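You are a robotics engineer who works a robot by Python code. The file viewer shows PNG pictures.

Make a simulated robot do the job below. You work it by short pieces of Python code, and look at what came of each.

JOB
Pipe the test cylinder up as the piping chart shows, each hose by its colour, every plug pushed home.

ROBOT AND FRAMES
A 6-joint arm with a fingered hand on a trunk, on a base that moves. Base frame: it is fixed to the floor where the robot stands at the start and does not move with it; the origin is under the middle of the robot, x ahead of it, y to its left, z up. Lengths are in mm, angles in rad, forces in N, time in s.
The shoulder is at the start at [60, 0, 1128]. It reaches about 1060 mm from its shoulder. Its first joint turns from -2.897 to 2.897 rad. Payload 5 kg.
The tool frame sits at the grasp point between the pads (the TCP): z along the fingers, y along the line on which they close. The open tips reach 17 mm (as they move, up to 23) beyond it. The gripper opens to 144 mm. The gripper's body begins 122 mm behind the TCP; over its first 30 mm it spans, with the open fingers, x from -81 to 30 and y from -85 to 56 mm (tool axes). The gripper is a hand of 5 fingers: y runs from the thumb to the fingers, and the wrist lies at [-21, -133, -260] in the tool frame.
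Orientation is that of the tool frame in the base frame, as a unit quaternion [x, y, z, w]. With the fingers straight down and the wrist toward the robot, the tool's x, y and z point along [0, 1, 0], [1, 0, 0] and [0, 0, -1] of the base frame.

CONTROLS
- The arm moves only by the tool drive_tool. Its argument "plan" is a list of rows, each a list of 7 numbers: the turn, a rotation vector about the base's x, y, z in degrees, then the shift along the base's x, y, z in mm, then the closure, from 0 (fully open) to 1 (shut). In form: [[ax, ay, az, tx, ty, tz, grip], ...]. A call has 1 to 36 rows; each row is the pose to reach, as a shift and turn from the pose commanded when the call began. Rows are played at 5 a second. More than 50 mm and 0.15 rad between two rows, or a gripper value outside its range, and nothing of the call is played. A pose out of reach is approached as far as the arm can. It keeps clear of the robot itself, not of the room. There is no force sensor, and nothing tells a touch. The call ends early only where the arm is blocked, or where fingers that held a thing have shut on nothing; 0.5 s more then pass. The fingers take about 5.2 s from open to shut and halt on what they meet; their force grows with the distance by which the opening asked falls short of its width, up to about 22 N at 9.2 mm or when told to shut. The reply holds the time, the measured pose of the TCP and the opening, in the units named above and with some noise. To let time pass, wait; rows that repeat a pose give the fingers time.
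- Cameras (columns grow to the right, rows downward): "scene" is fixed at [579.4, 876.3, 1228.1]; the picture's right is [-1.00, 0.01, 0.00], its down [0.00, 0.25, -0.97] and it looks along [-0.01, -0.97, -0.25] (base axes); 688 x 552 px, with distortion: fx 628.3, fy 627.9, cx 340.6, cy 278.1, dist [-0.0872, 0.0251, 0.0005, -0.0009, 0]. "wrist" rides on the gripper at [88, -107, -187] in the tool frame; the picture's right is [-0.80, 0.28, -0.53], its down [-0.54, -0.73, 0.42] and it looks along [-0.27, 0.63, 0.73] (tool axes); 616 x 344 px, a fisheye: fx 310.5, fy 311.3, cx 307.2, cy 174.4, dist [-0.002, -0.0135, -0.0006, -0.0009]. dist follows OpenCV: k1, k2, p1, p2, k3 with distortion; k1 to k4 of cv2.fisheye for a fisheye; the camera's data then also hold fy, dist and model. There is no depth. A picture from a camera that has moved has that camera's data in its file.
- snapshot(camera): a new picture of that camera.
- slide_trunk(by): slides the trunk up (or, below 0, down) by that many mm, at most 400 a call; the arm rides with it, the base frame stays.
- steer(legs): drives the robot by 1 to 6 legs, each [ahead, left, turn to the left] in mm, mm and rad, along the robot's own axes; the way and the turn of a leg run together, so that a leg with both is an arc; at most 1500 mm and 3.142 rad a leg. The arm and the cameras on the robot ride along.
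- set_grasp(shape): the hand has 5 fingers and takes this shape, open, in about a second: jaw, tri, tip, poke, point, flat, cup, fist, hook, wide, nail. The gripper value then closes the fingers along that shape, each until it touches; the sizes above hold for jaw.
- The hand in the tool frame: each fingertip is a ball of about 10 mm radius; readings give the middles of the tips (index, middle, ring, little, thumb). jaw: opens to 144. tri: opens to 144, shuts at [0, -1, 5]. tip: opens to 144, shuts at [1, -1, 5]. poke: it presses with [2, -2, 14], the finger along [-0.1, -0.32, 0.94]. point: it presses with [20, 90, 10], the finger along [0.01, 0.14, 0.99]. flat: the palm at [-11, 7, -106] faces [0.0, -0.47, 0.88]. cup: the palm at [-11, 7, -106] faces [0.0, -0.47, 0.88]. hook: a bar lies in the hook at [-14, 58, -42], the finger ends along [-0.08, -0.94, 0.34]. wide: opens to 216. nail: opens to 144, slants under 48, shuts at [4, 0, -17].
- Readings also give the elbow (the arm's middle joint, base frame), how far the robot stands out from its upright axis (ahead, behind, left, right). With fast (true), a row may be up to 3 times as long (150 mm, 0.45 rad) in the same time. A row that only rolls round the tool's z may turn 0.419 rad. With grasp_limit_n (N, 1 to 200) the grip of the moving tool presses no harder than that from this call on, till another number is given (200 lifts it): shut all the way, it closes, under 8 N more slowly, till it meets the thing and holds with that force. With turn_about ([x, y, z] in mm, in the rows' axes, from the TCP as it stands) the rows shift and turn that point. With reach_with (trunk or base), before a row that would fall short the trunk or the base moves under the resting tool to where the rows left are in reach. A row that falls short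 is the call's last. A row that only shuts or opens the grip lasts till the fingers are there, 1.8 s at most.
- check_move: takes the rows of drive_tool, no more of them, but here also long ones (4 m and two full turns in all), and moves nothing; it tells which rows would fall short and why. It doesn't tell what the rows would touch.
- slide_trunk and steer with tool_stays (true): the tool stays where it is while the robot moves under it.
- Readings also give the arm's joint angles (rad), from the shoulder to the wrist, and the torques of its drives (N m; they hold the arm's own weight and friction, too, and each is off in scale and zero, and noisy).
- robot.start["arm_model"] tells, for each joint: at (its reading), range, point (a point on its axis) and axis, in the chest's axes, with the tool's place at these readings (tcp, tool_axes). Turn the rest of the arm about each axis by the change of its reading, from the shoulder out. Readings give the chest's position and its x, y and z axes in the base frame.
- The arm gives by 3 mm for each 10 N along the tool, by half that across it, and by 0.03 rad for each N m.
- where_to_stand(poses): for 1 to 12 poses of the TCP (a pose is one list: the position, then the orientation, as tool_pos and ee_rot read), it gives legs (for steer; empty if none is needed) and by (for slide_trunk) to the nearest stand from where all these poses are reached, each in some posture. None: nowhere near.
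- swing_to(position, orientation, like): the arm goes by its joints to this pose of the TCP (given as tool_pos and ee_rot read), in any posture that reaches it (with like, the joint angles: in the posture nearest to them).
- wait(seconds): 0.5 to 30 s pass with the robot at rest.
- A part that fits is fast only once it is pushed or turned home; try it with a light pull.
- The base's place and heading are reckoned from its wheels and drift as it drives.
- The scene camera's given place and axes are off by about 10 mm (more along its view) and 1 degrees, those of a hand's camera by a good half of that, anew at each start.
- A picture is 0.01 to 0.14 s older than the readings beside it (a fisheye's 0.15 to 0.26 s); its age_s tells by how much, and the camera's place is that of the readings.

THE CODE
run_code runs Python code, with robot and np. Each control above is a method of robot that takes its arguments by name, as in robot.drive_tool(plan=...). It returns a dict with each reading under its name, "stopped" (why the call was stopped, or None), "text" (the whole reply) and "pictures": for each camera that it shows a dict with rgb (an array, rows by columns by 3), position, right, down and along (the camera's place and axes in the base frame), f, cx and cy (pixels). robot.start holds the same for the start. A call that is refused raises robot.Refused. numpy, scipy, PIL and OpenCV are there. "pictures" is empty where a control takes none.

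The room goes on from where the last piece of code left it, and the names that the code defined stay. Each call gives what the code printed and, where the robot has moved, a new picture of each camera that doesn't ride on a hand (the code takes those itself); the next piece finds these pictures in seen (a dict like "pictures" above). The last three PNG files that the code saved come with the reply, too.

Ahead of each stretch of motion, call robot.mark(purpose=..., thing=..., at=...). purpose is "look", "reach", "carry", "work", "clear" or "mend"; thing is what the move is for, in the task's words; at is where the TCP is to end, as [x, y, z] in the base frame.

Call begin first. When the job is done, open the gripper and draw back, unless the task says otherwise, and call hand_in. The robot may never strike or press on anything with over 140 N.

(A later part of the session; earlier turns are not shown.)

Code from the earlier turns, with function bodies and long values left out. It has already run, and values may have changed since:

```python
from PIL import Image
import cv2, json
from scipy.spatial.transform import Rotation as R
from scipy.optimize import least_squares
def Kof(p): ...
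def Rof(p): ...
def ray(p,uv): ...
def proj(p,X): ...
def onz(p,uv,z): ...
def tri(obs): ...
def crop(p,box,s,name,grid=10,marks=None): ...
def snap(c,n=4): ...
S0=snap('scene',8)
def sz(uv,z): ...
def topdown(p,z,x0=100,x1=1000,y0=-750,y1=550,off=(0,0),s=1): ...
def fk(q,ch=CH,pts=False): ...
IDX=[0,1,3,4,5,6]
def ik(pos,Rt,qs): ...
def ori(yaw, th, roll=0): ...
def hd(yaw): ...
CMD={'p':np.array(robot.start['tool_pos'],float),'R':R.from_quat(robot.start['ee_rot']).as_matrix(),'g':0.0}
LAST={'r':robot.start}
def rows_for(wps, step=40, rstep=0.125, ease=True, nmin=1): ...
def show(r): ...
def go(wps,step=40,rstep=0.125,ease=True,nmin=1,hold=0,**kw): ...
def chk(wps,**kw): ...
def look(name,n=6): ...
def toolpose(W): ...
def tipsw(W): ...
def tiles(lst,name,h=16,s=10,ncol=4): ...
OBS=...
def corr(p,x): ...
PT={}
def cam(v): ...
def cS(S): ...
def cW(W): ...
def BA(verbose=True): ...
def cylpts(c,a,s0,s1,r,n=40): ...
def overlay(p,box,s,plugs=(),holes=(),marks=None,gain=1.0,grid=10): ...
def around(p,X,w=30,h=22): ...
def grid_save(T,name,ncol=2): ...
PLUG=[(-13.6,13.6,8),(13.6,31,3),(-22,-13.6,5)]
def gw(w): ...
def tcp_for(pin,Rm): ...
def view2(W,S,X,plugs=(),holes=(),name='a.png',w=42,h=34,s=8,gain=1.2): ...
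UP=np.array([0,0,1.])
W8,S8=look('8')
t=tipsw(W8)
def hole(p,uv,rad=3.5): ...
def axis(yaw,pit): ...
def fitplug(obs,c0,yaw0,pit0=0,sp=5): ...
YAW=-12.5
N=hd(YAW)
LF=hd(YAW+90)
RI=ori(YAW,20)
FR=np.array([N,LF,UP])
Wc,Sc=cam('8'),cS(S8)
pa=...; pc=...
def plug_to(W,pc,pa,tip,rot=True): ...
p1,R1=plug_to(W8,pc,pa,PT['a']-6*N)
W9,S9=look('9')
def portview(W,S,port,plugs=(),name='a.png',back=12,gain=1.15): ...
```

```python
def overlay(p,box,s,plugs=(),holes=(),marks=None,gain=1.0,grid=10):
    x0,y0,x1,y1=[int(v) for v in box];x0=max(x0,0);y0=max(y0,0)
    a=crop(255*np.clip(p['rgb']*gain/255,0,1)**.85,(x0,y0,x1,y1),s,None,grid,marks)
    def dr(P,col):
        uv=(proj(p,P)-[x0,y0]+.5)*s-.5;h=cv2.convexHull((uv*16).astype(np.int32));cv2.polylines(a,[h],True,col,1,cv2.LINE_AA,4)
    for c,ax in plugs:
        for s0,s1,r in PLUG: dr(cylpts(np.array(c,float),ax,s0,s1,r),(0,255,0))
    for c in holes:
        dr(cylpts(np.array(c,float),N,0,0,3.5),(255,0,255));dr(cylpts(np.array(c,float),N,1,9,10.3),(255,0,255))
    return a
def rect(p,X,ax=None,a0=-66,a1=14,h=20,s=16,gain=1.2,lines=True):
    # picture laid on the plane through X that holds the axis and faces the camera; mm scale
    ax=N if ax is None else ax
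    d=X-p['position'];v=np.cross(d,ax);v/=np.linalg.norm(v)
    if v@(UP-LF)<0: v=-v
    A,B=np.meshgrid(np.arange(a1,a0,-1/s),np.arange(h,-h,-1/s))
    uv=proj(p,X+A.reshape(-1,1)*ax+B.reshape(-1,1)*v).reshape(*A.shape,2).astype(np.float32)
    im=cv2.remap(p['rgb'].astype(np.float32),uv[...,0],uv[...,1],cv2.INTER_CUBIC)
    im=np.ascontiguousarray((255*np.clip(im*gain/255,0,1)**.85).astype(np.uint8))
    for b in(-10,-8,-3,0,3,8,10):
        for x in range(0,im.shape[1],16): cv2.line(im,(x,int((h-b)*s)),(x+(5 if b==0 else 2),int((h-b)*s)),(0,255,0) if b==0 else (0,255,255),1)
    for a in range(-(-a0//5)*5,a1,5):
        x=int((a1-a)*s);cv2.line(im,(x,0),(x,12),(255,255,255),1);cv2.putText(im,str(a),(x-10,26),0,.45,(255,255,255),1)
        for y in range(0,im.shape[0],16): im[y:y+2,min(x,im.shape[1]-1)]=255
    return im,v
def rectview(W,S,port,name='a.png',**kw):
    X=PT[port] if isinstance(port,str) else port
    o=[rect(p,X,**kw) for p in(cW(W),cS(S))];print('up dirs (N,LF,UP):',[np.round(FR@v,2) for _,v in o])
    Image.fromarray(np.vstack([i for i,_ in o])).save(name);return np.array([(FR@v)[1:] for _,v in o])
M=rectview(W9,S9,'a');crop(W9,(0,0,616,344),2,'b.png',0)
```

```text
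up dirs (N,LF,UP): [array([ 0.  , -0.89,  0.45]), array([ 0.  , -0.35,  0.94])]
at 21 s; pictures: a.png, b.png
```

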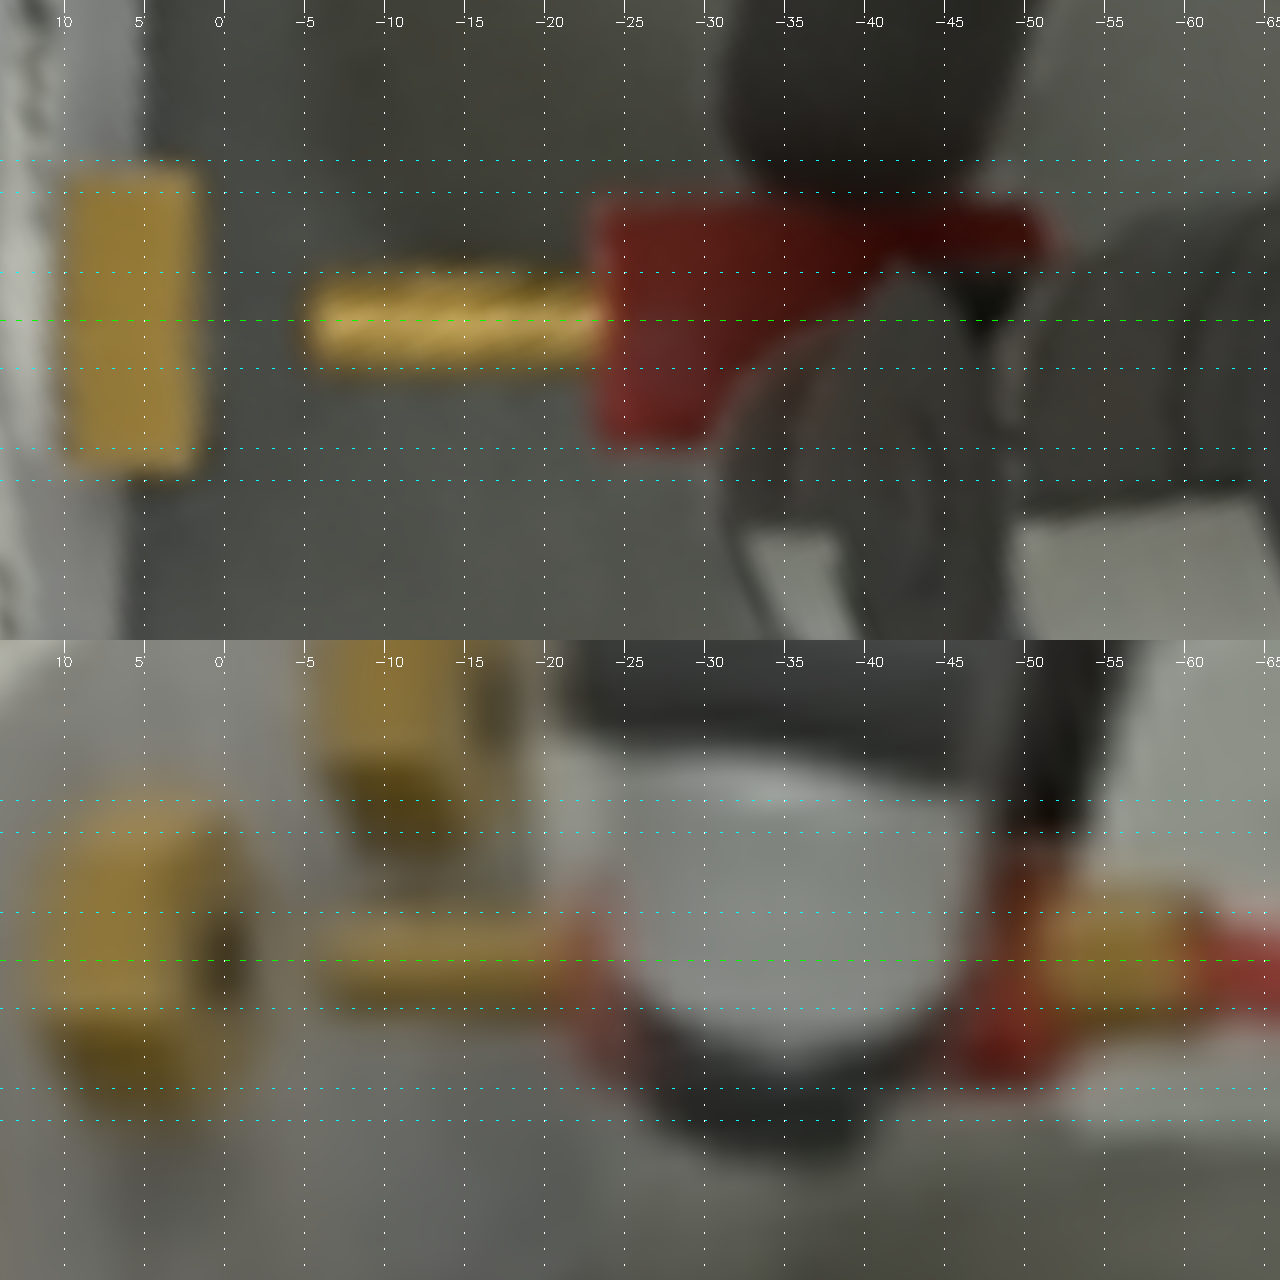

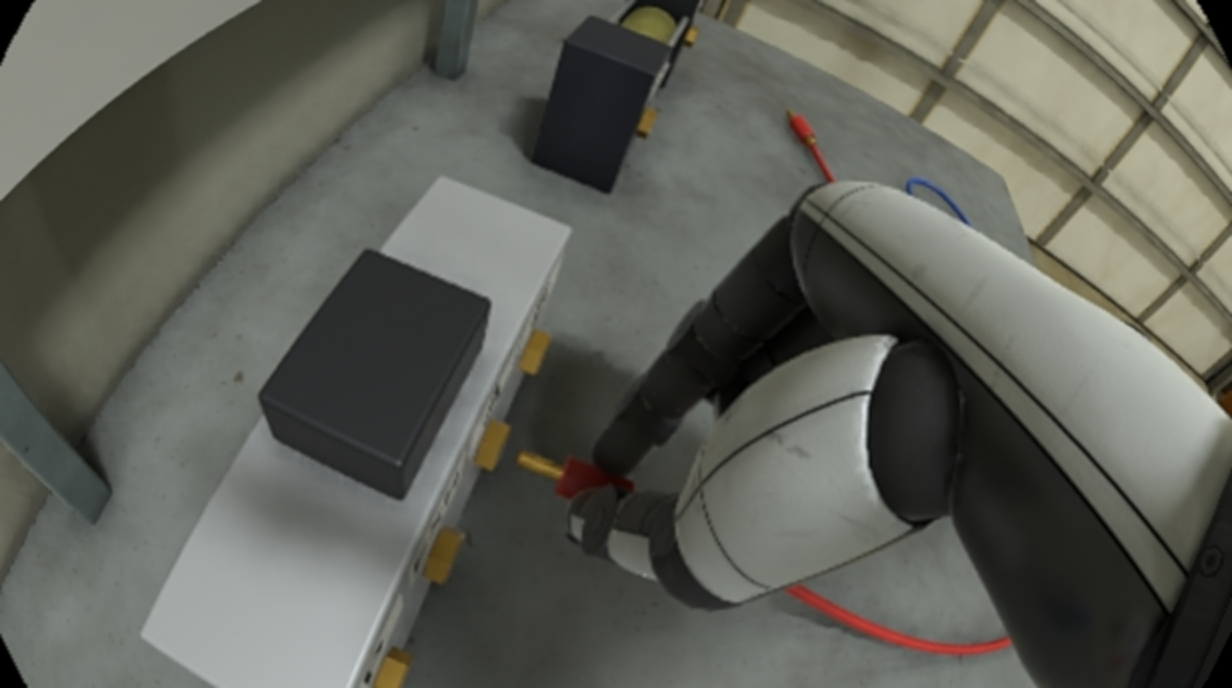

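```python
def force(r,r0):
    q=np.array(r['joint angles']);J=np.zeros((3,6));p0,R0=fk(q)
    for j,i in enumerate(IDX):
        qq=q.copy();qq[i]+=1e-4;J[:,j]=(fk(qq)[0]-p0)/1e-4/1000
    dt=(np.array(r['joint torques'])-np.array(r0['joint torques']))[IDX];w=1/np.array([.3,1.5,.3,.1,.1,.1])
    return np.round(FR@np.linalg.lstsq(J.T*w[:,None],dt*w,rcond=None)[0],1)
r0=LAST['r']
robot.mark(purpose='work',thing='push the red plug home in valve port A',at=[float(v) for v in np.array(r0['tool_pos'])+25*N])
r=go([(CMD['p']+13*N+[0,0,.2],None,None)],step=3.3,ease=False);print('F',force(r,r0))
W,S=look('10');rectview(W,S,'a')
```

```text
t 21.9 stopped None pos [726.8, -55.8, 911.1] err [0.7 1.5 0.4] roterr deg [-0.11 -0.13  0.12] w 8.6
  q [-0.159, 0.705, 0.0, 1.522, -1.178, 1.293, 2.168] tau [-1.02, -45.19, -0.52, -11.59, -1.61, -0.57, 0.22] chest [1.8, 0.5, 1128.3]
  tips [[1.0, 14.3, 5.2], [-12.5, -3.0, -83.5], [-35.7, -6.0, -93.2], [-52.6, -7.1, -99.5], [1.3, -14.5, 4.0]]
F [1.7 1.  0.3]
up dirs (N,LF,UP): [array([-0.  , -0.89,  0.45]), array([ 0.  , -0.35,  0.94])]
at 22 s; pictures: scene, a.png
```

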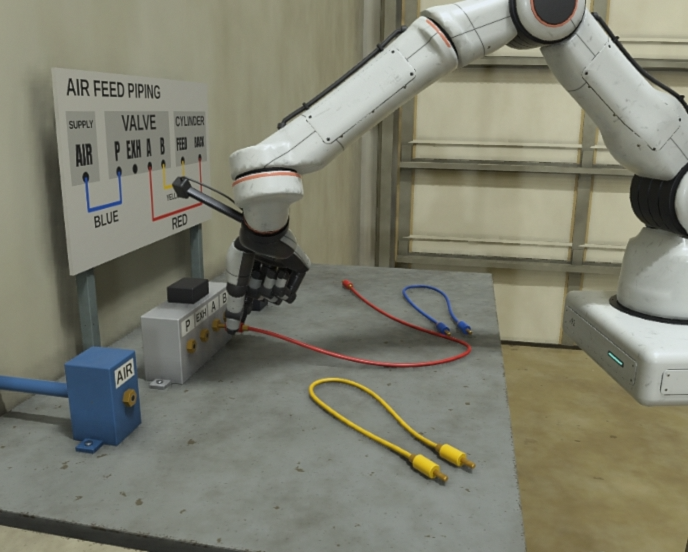

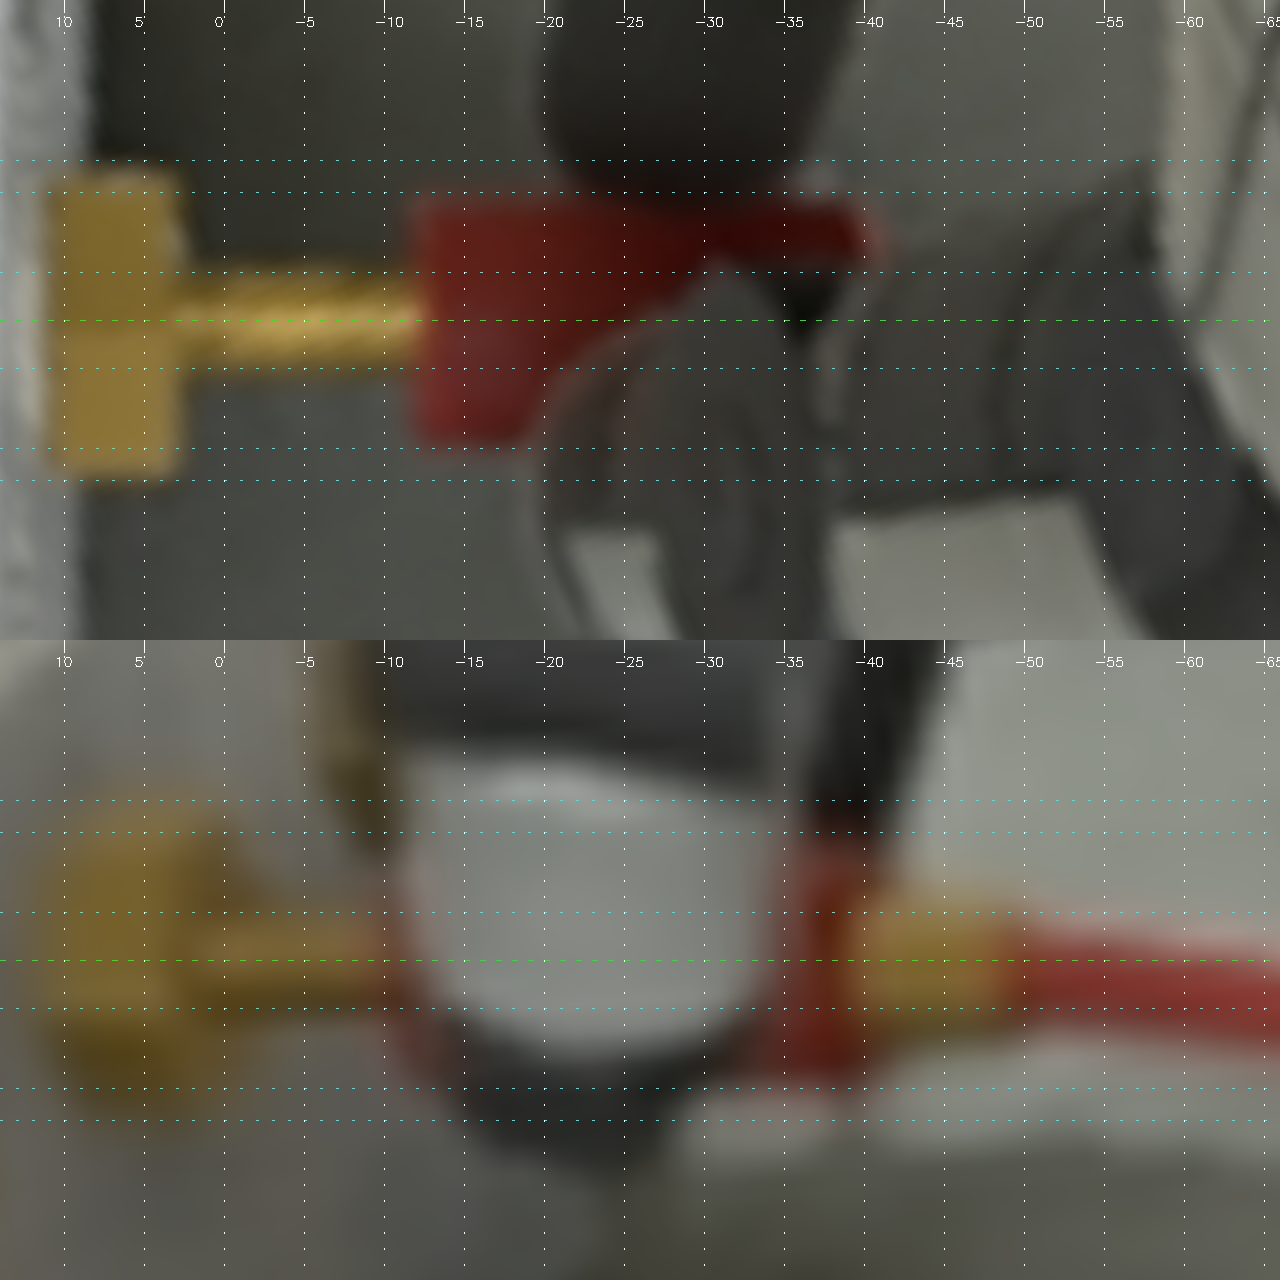

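```python
r=go([(CMD['p']+14*N,None,None)],step=2.8,ease=False);print('F',force(r,r0))
W,S=look('11');rectview(W,S,'a',gain=1.5)
```

```text
t 23.2 stopped None pos [738.0, -60.9, 911.1] err [-1.7 -0.5  0.4] roterr deg [-0.02  0.2  -0.22] w 7.6
  q [-0.15, 0.735, 0.0, 1.47, -1.176, 1.312, 2.136] tau [-0.41, -45.19, -0.82, -14.71, -2.19, -2.24, 0.49] chest [-0.0, 0.4, 1127.8]
  tips [[1.2, 13.3, 4.9], [-12.5, -3.0, -83.5], [-35.7, -6.0, -93.2], [-52.6, -7.1, -99.5], [-1.6, -12.5, 4.4]]
F [ 9.7  1.8 -2.1]
up dirs (N,LF,UP): [array([-0.  , -0.89,  0.45]), array([ 0.  , -0.35,  0.94])]
at 23 s; pictures: scene, a.png
```

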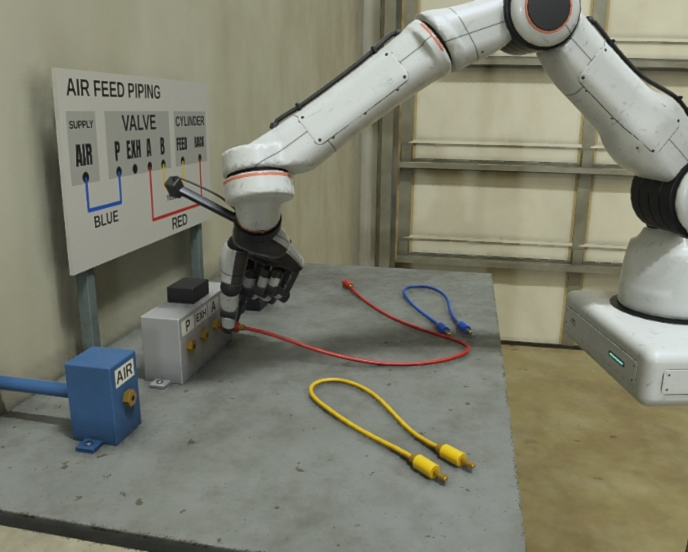

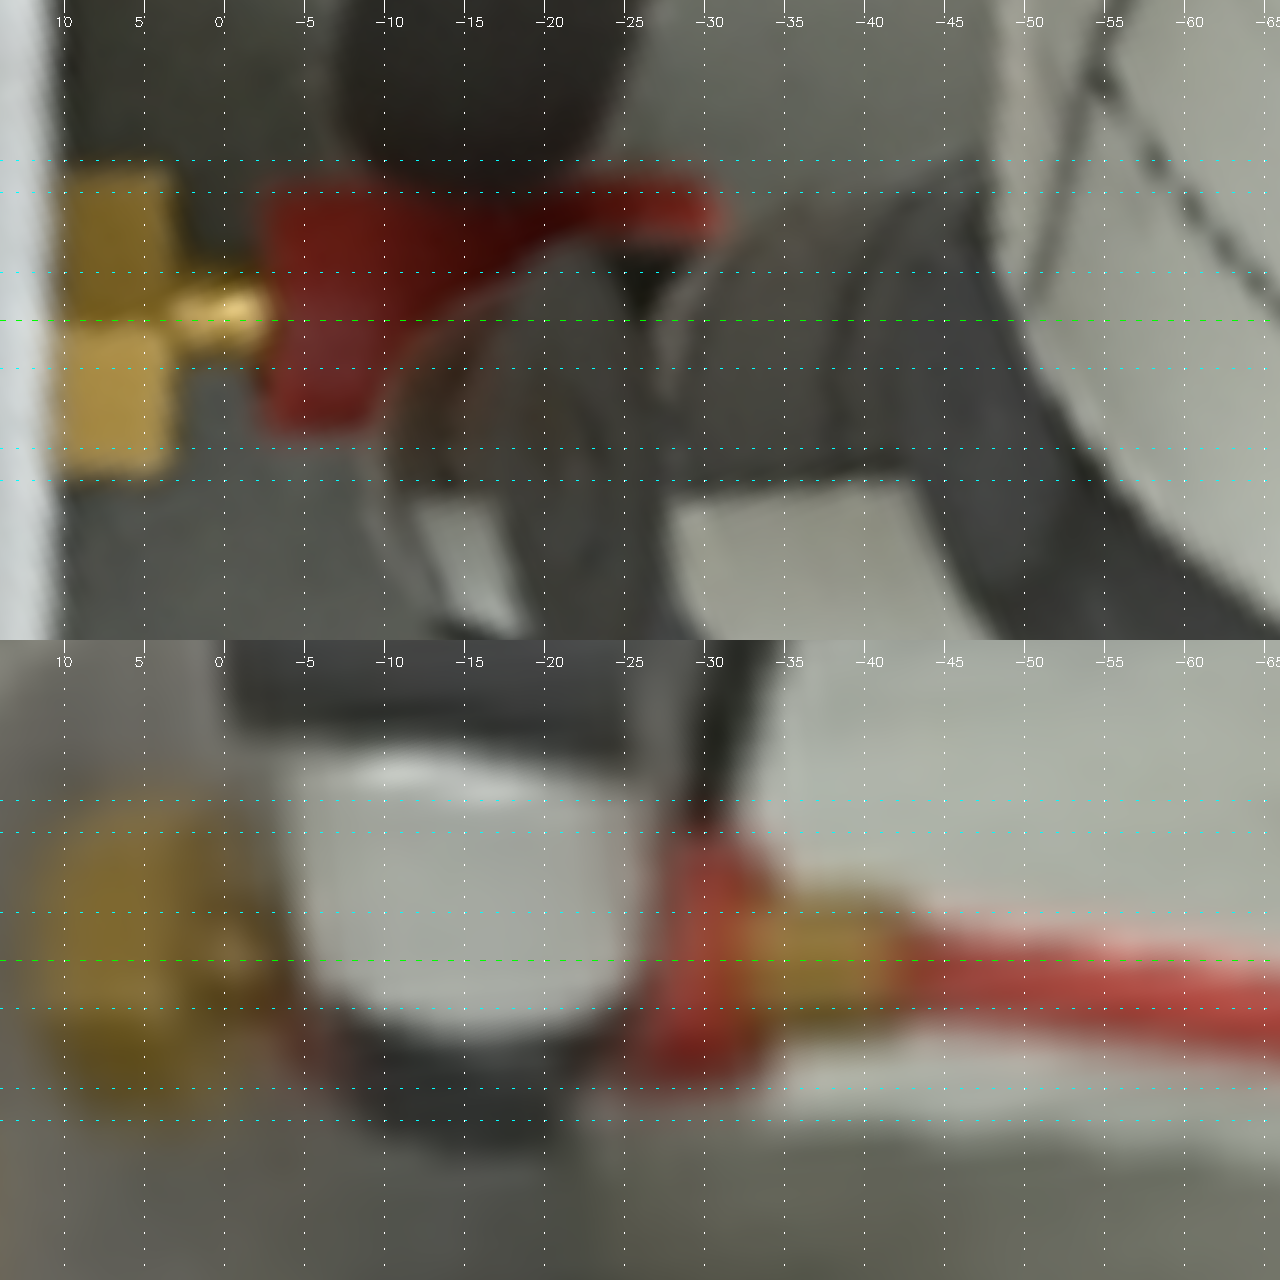

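```python
r=go([(CMD['p']+6*N+1.2*LF,None,None)],step=2.1,ease=False);print('F',force(r,r0))
W,S=look('12');rectview(W,S,'a',gain=1.5)
```

```text
t 24.3 stopped None pos [746.8, -59.6, 915.4] err [0.9 0.9 4.7] roterr deg [-0.27 -0.34  0.22] w 6.6
  q [-0.148, 0.745, 0.0, 1.438, -1.18, 1.319, 2.121] tau [-0.29, -36.73, -0.95, -8.56, -0.68, -0.41, -0.07] chest [1.5, 0.6, 1128.6]
  tips [[2.1, 9.1, 5.0], [-12.4, -6.1, -73.1], [-36.2, -10.5, -82.5], [-53.0, -10.5, -91.6], [0.6, -9.4, 2.7]]
F [ 1.9 -0.  -7.7]
up dirs (N,LF,UP): [array([ 0.  , -0.89,  0.45]), array([ 0.  , -0.35,  0.94])]
at 24 s; pictures: scene, a.png
```

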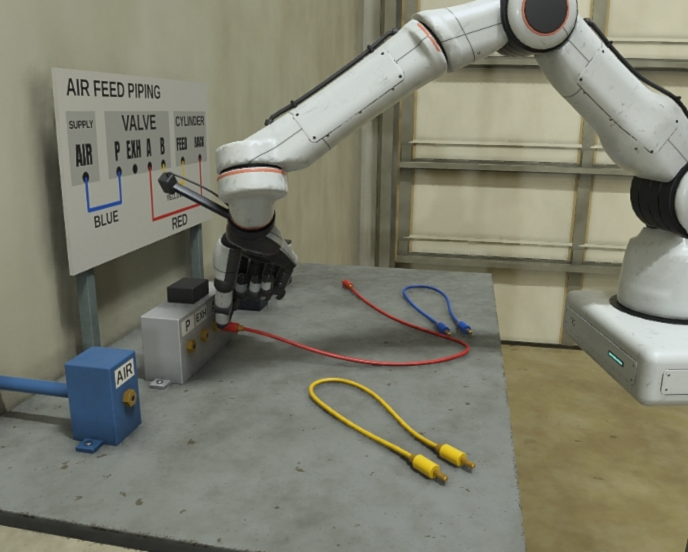

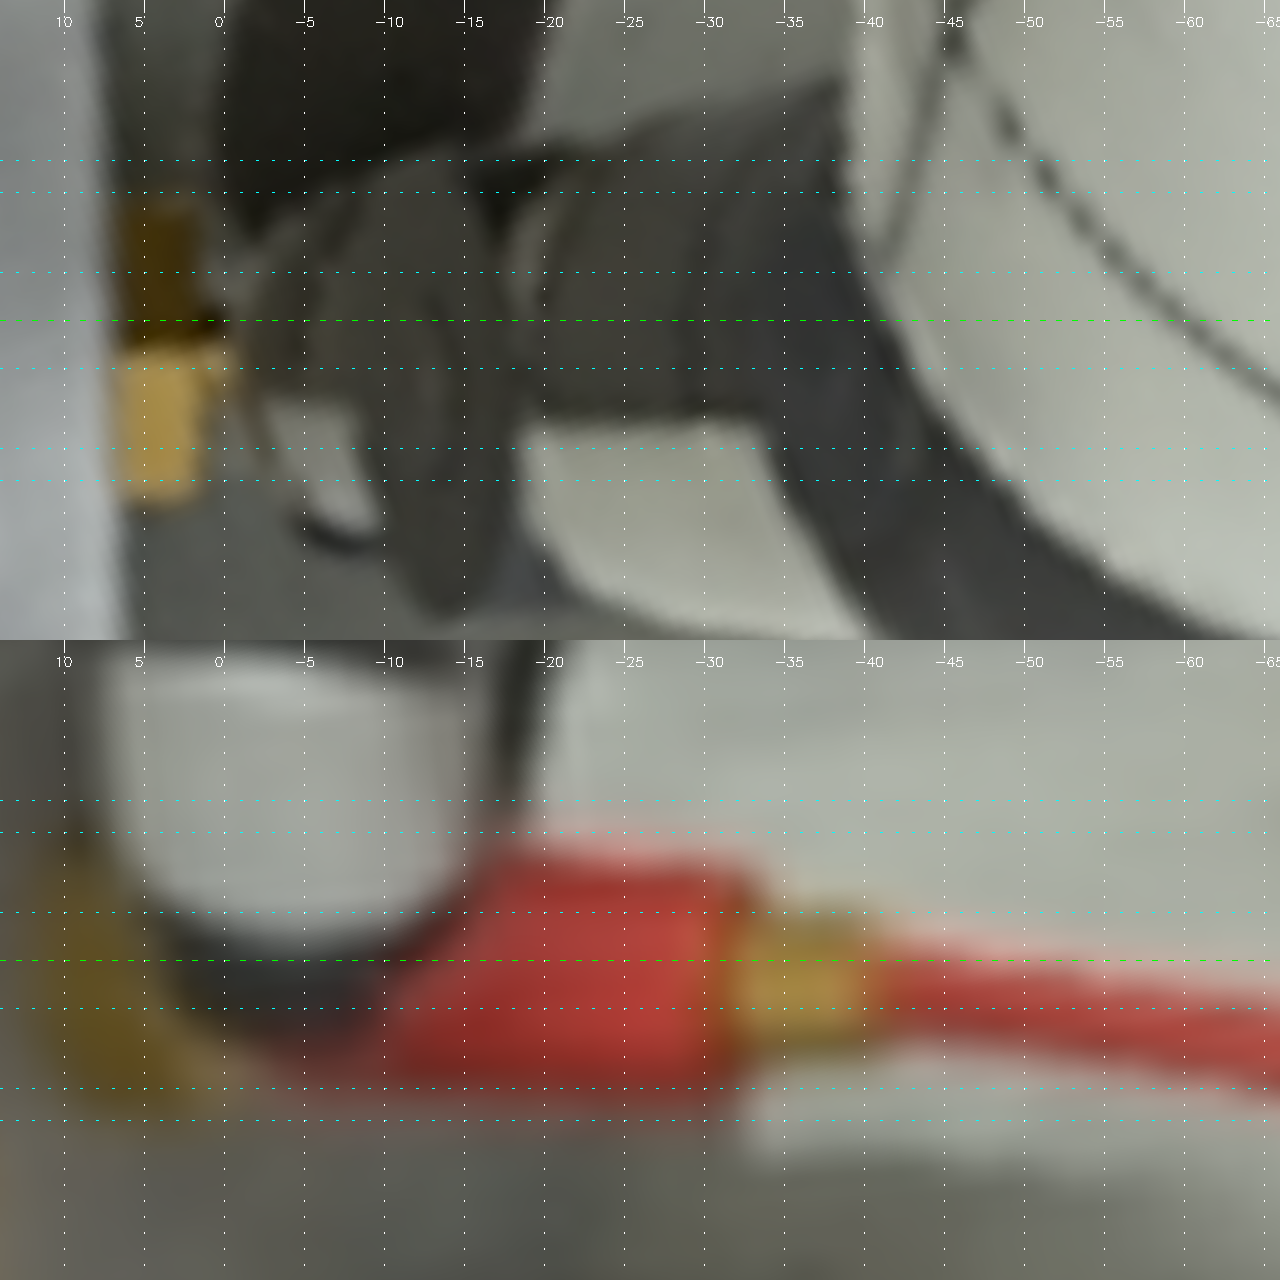

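```python
PIN=np.array([.8,-.6,4.7]);BIAS=np.array([1.5,.8,0])
pg=tcp_for(PT['a']-39*N-.5*UP,RI)
robot.mark(purpose='mend',thing='red plug in valve port A, grip behind its shoulder',at=[float(v) for v in pg+BIAS])
r=go([(CMD['p'],None,gw(25))])
r=go([(pg,RI,None)],step=8,ease=False);print('F',force(r,r0))
W,S=look('13');rectview(W,S,'a',gain=1.5);print((tipsw(W)-PT['a'])@FR.T)
```

```text
t 25.7 stopped None pos [745.7, -59.5, 911.2] err [-0.2  1.   0.5] roterr deg [-0.13 -0.13  0.23] w 25.6
  q [-0.148, 0.75, 0.0, 1.442, -1.176, 1.312, 2.126] tau [-0.18, -46.08, -0.81, -11.29, -1.37, -0.2, 0.11] chest [1.1, 0.7, 1128.3]
  tips [[-0.2, 24.6, 5.9], [-11.9, -4.3, -66.8], [-35.5, -9.8, -79.2], [-51.1, -11.9, -88.0], [-0.5, -24.6, 3.6]]
t 27.0 stopped None pos [714.8, -53.1, 904.7] err [-0.3  2.   0.3] roterr deg [-0.14  0.09  0.11] w 26.9
  q [-0.171, 0.668, 0.0, 1.618, -1.213, 1.213, 2.281] tau [-0.22, -42.57, -0.91, -10.96, -1.31, 0.03, 0.06] chest [1.0, 0.7, 1128.3]
  tips [[1.1, 22.2, 6.5], [-13.6, -5.3, -66.9], [-35.5, -9.8, -79.2], [-51.1, -11.9, -88.0], [-0.5, -24.6, 3.6]]
F [-0.5 -0.2  0.3]
up dirs (N,LF,UP): [array([-0.  , -0.88,  0.47]), array([ 0.  , -0.35,  0.94])]
[[-40.07  -22.033  -1.724]
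 [-42.656  24.768   0.33 ]]
at 27 s; pictures: scene, a.png
```

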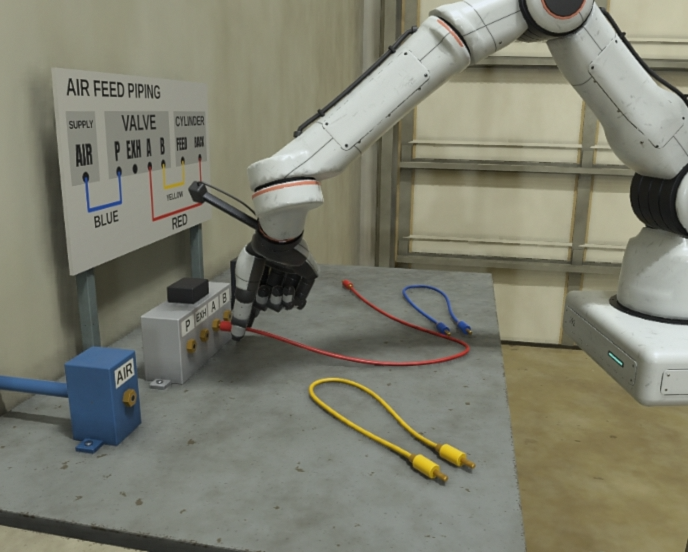

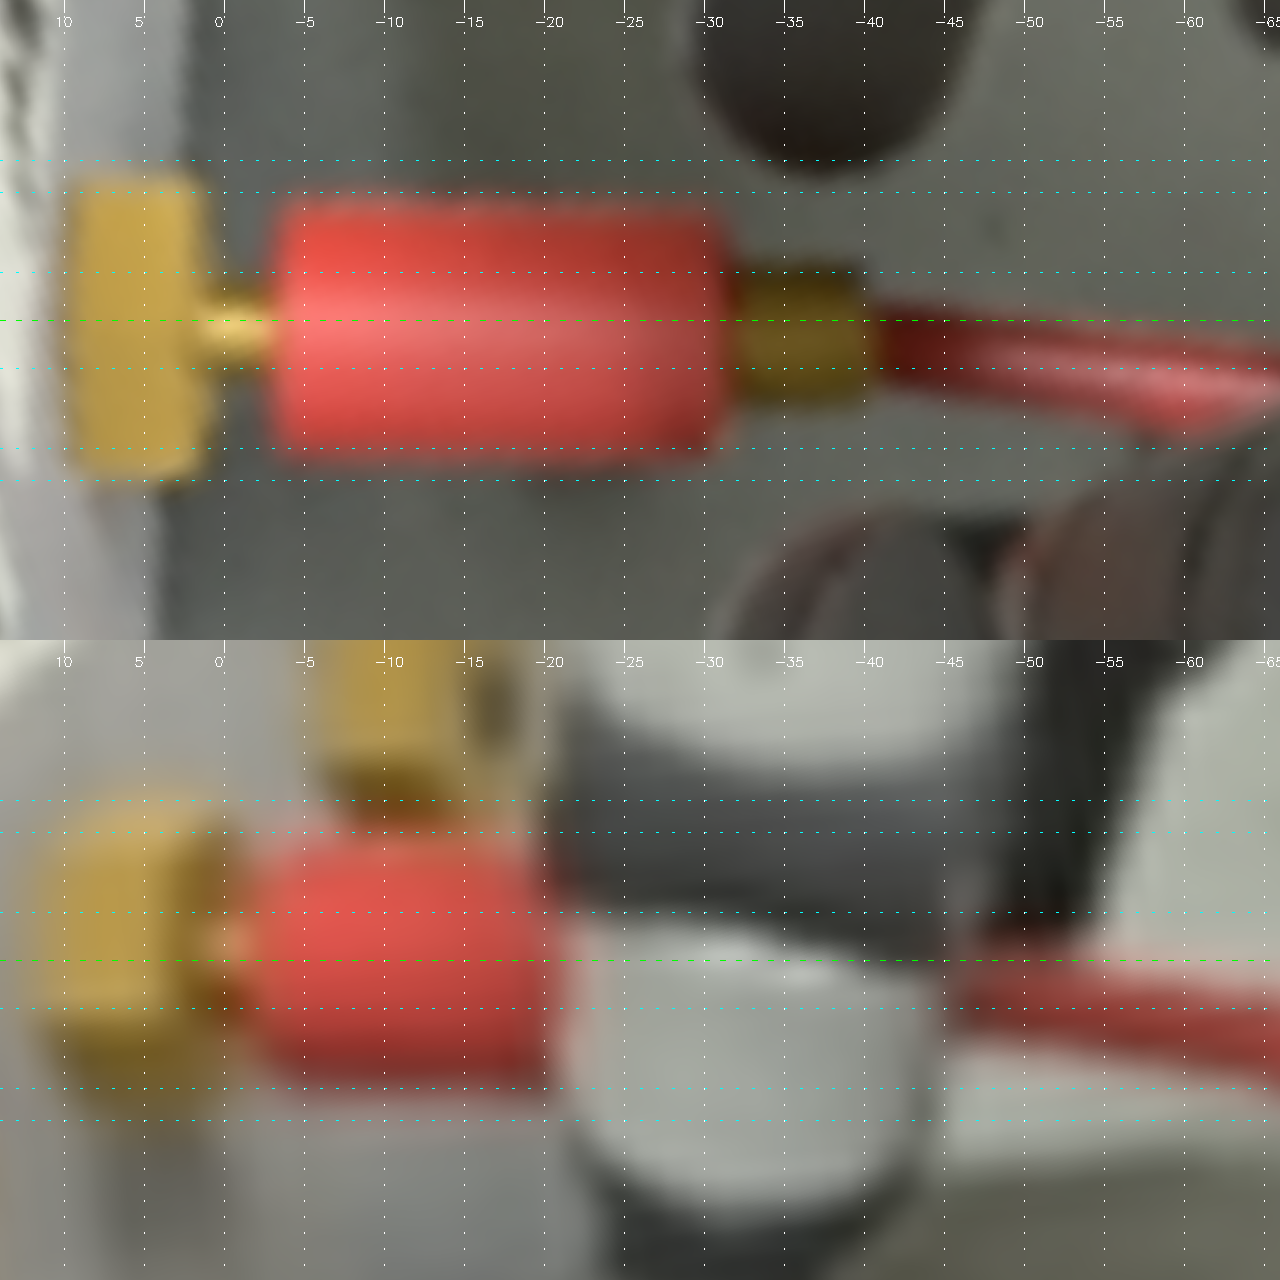

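```python
r1=LAST['r']
r=go([(CMD['p']+3.5*N-.6*LF,None,gw(18))])
r=go([(CMD['p'],None,1.0)],hold=3);print('F',force(r,r1))
W,S=look('14');rectview(W,S,'a',gain=1.5);print((tipsw(W)-PT['a'])@FR.T)
```

```text
t 27.7 stopped None pos [717.9, -55.2, 904.0] err [-0.5  1.2 -0.4] roterr deg [0.09 0.06 0.15] w 24.3
  q [-0.166, 0.674, 0.0, 1.606, -1.21, 1.216, 2.271] tau [-0.93, -43.84, -0.92, -10.52, -1.35, -0.1, 0.15] chest [1.0, 0.7, 1128.3]
  tips [[2.5, 14.9, 4.4], [-13.9, -4.8, -68.1], [-35.2, -10.2, -80.1], [-52.4, -12.4, -89.1], [-0.5, -17.8, 2.1]]
t 29.1 stopped None pos [718.0, -55.3, 905.2] err [-0.4  1.1  0.8] roterr deg [-0.13 -0.03  0.  ] w 13.4
  q [-0.168, 0.672, 0.0, 1.606, -1.211, 1.22, 2.271] tau [-0.64, -40.49, -1.02, -10.99, -1.24, -0.6, 0.04] chest [0.6, 0.7, 1128.4]
  tips [[1.6, 13.5, 5.3], [-11.5, -5.8, -73.5], [-34.5, -9.1, -84.5], [-51.8, -10.9, -92.7], [0.2, -14.0, 3.3]]
F [ 2.6  0.9 -3.2]
up dirs (N,LF,UP): [array([-0.  , -0.89,  0.46]), array([ 0.  , -0.35,  0.94])]
[[-36.444 -14.788   0.05 ]
 [-38.446  12.714   1.389]]
at 29 s; pictures: scene, a.png
```

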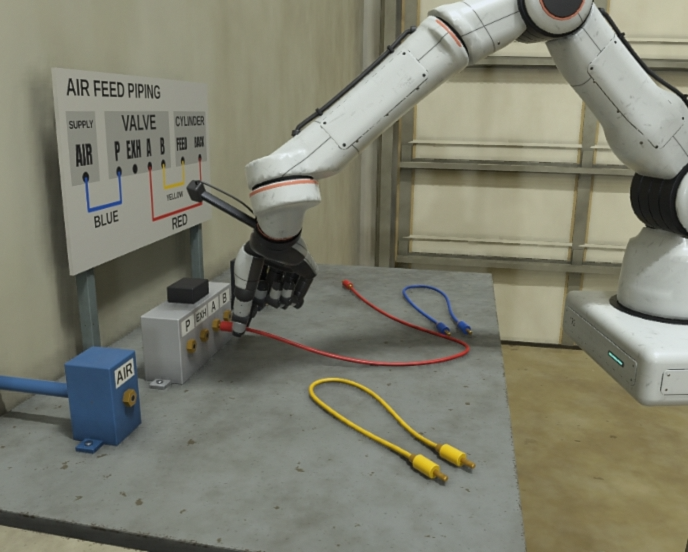

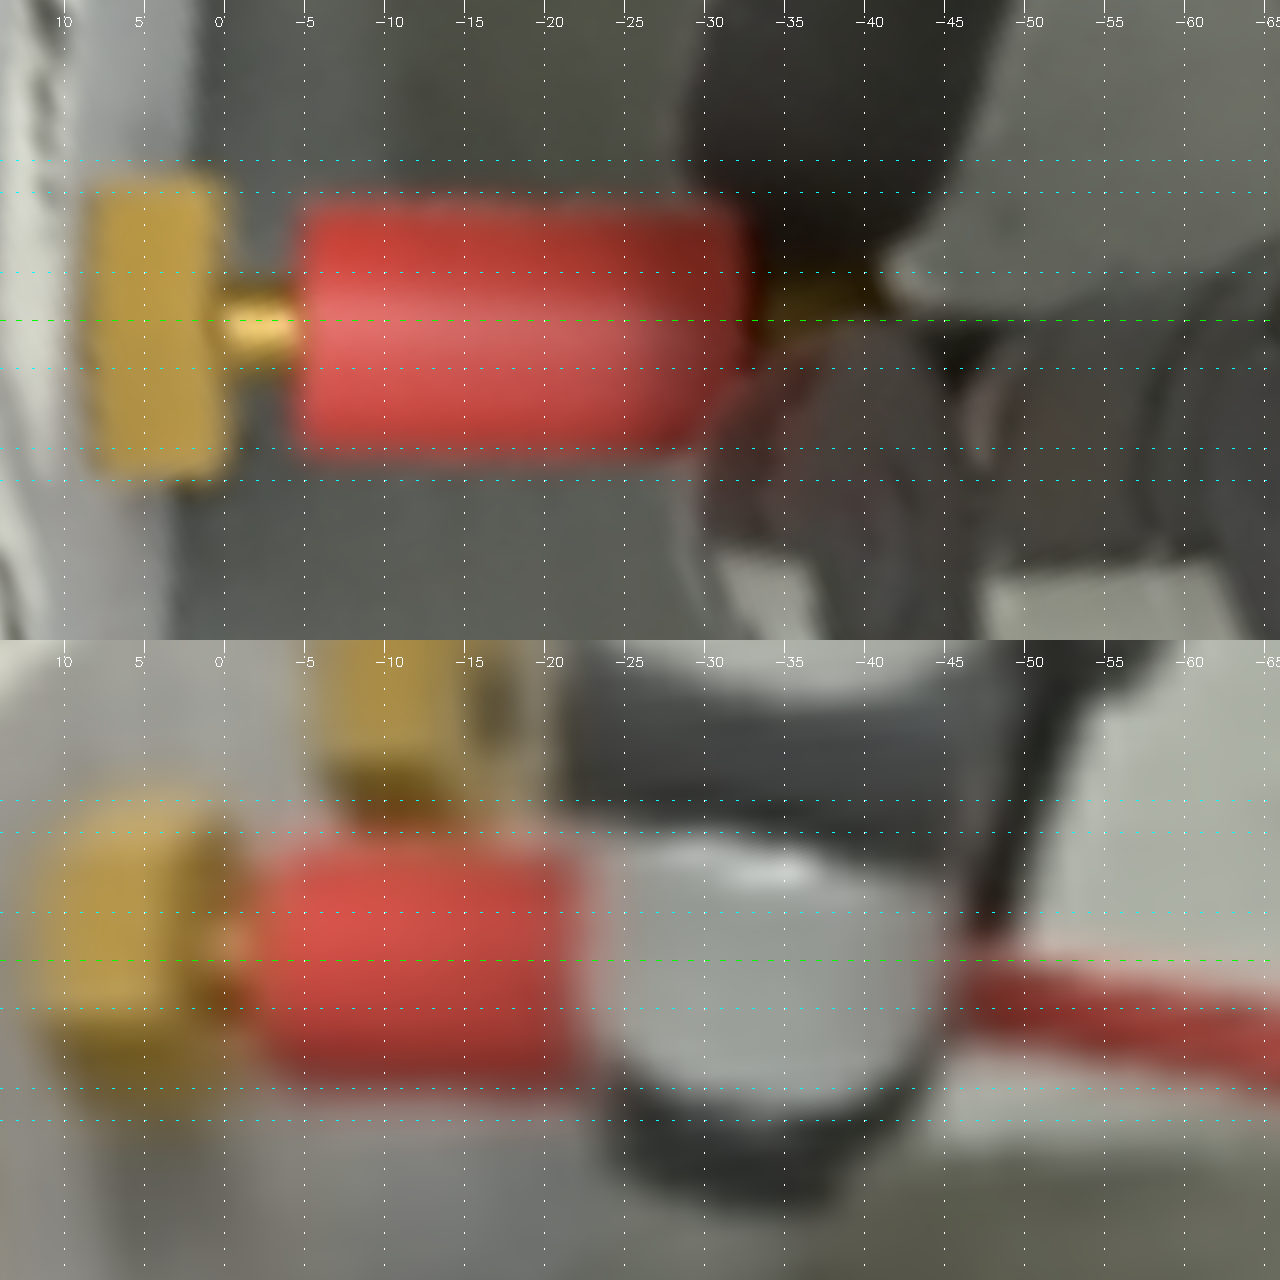

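```python
r=go([(CMD['p']+10*N+1.0*LF-1.0*UP,None,None)],step=2.1,ease=False);print('F',force(r,r1))
W,S=look('15');rectview(W,S,'a',gain=1.5);print((tipsw(W)-PT['a'])@FR.T)
```

```text
t 30.6 stopped None pos [724.5, -55.9, 905.7] err [-3.9  1.7  2.3] roterr deg [ 0.07  0.4  -0.21] w 12.2
  q [-0.162, 0.695, 0.0, 1.569, -1.204, 1.234, 2.244] tau [-0.53, -41.77, -0.92, -13.58, -1.97, -2.27, 0.45] chest [-0.6, 1.1, 1128.6]
  tips [[1.1, 15.6, 4.5], [-11.6, -4.9, -74.0], [-34.5, -9.1, -84.5], [-51.8, -10.9, -92.7], [-5.1, -13.2, 2.1]]
F [10.7  1.9 -6. ]
up dirs (N,LF,UP): [array([ 0.  , -0.89,  0.47]), array([ 0.  , -0.35,  0.94])]
[[-30.801 -16.069   1.086]
 [-37.342  12.756   1.257]]
at 31 s; pictures: scene, a.png
```

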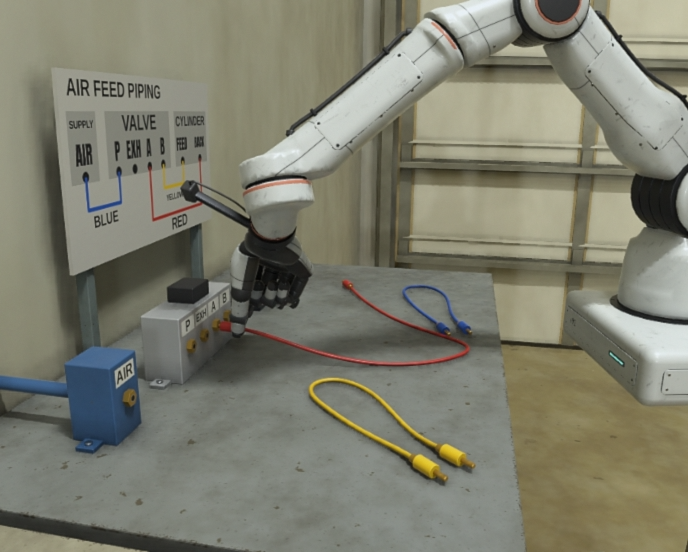

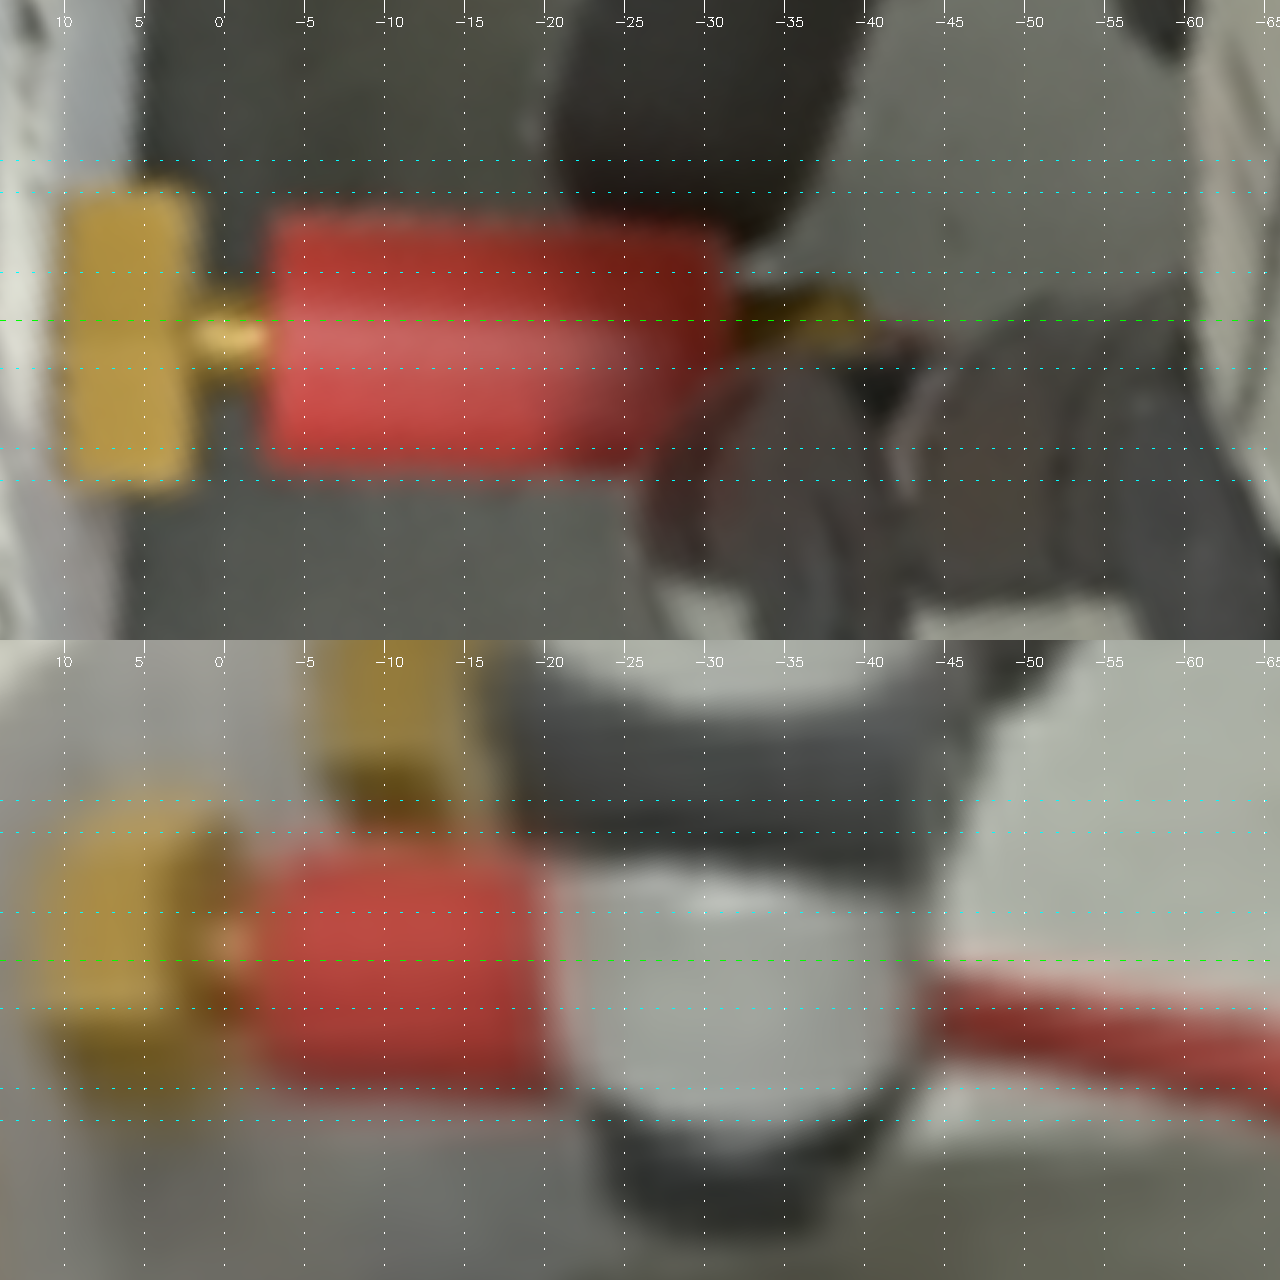

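```python
r=go([(CMD['p']-11.5*N-2.0*UP,None,gw(20))],step=4,ease=False,hold=1);print('F',force(r,r1))
W,S=look('16');rectview(W,S,'a','b.png',gain=1.5);print((tipsw(W)-PT['a'])@FR.T)
```

```text
t 31.9 stopped None pos [718.8, -53.7, 901.5] err [1.7 1.4 0.1] roterr deg [-0.13  0.2   0.11] w 22.2
  q [-0.169, 0.677, 0.0, 1.607, -1.211, 1.215, 2.276] tau [-0.07, -42.8, -0.83, -11.06, -1.28, 0.07, 0.07] chest [1.9, 1.3, 1127.8]
  tips [[1.5, 19.8, 5.0], [-11.4, -6.5, -67.2], [-35.9, -9.3, -80.0], [-51.9, -11.6, -87.6], [0.1, -21.6, 3.5]]
F [-0.1 -0.1  0.2]
up dirs (N,LF,UP): [array([-0.  , -0.88,  0.47]), array([ 0.  , -0.35,  0.94])]
[[-36.184 -19.35   -3.386]
 [-38.091  22.049  -2.571]]
at 32 s; pictures: scene, b.png
```

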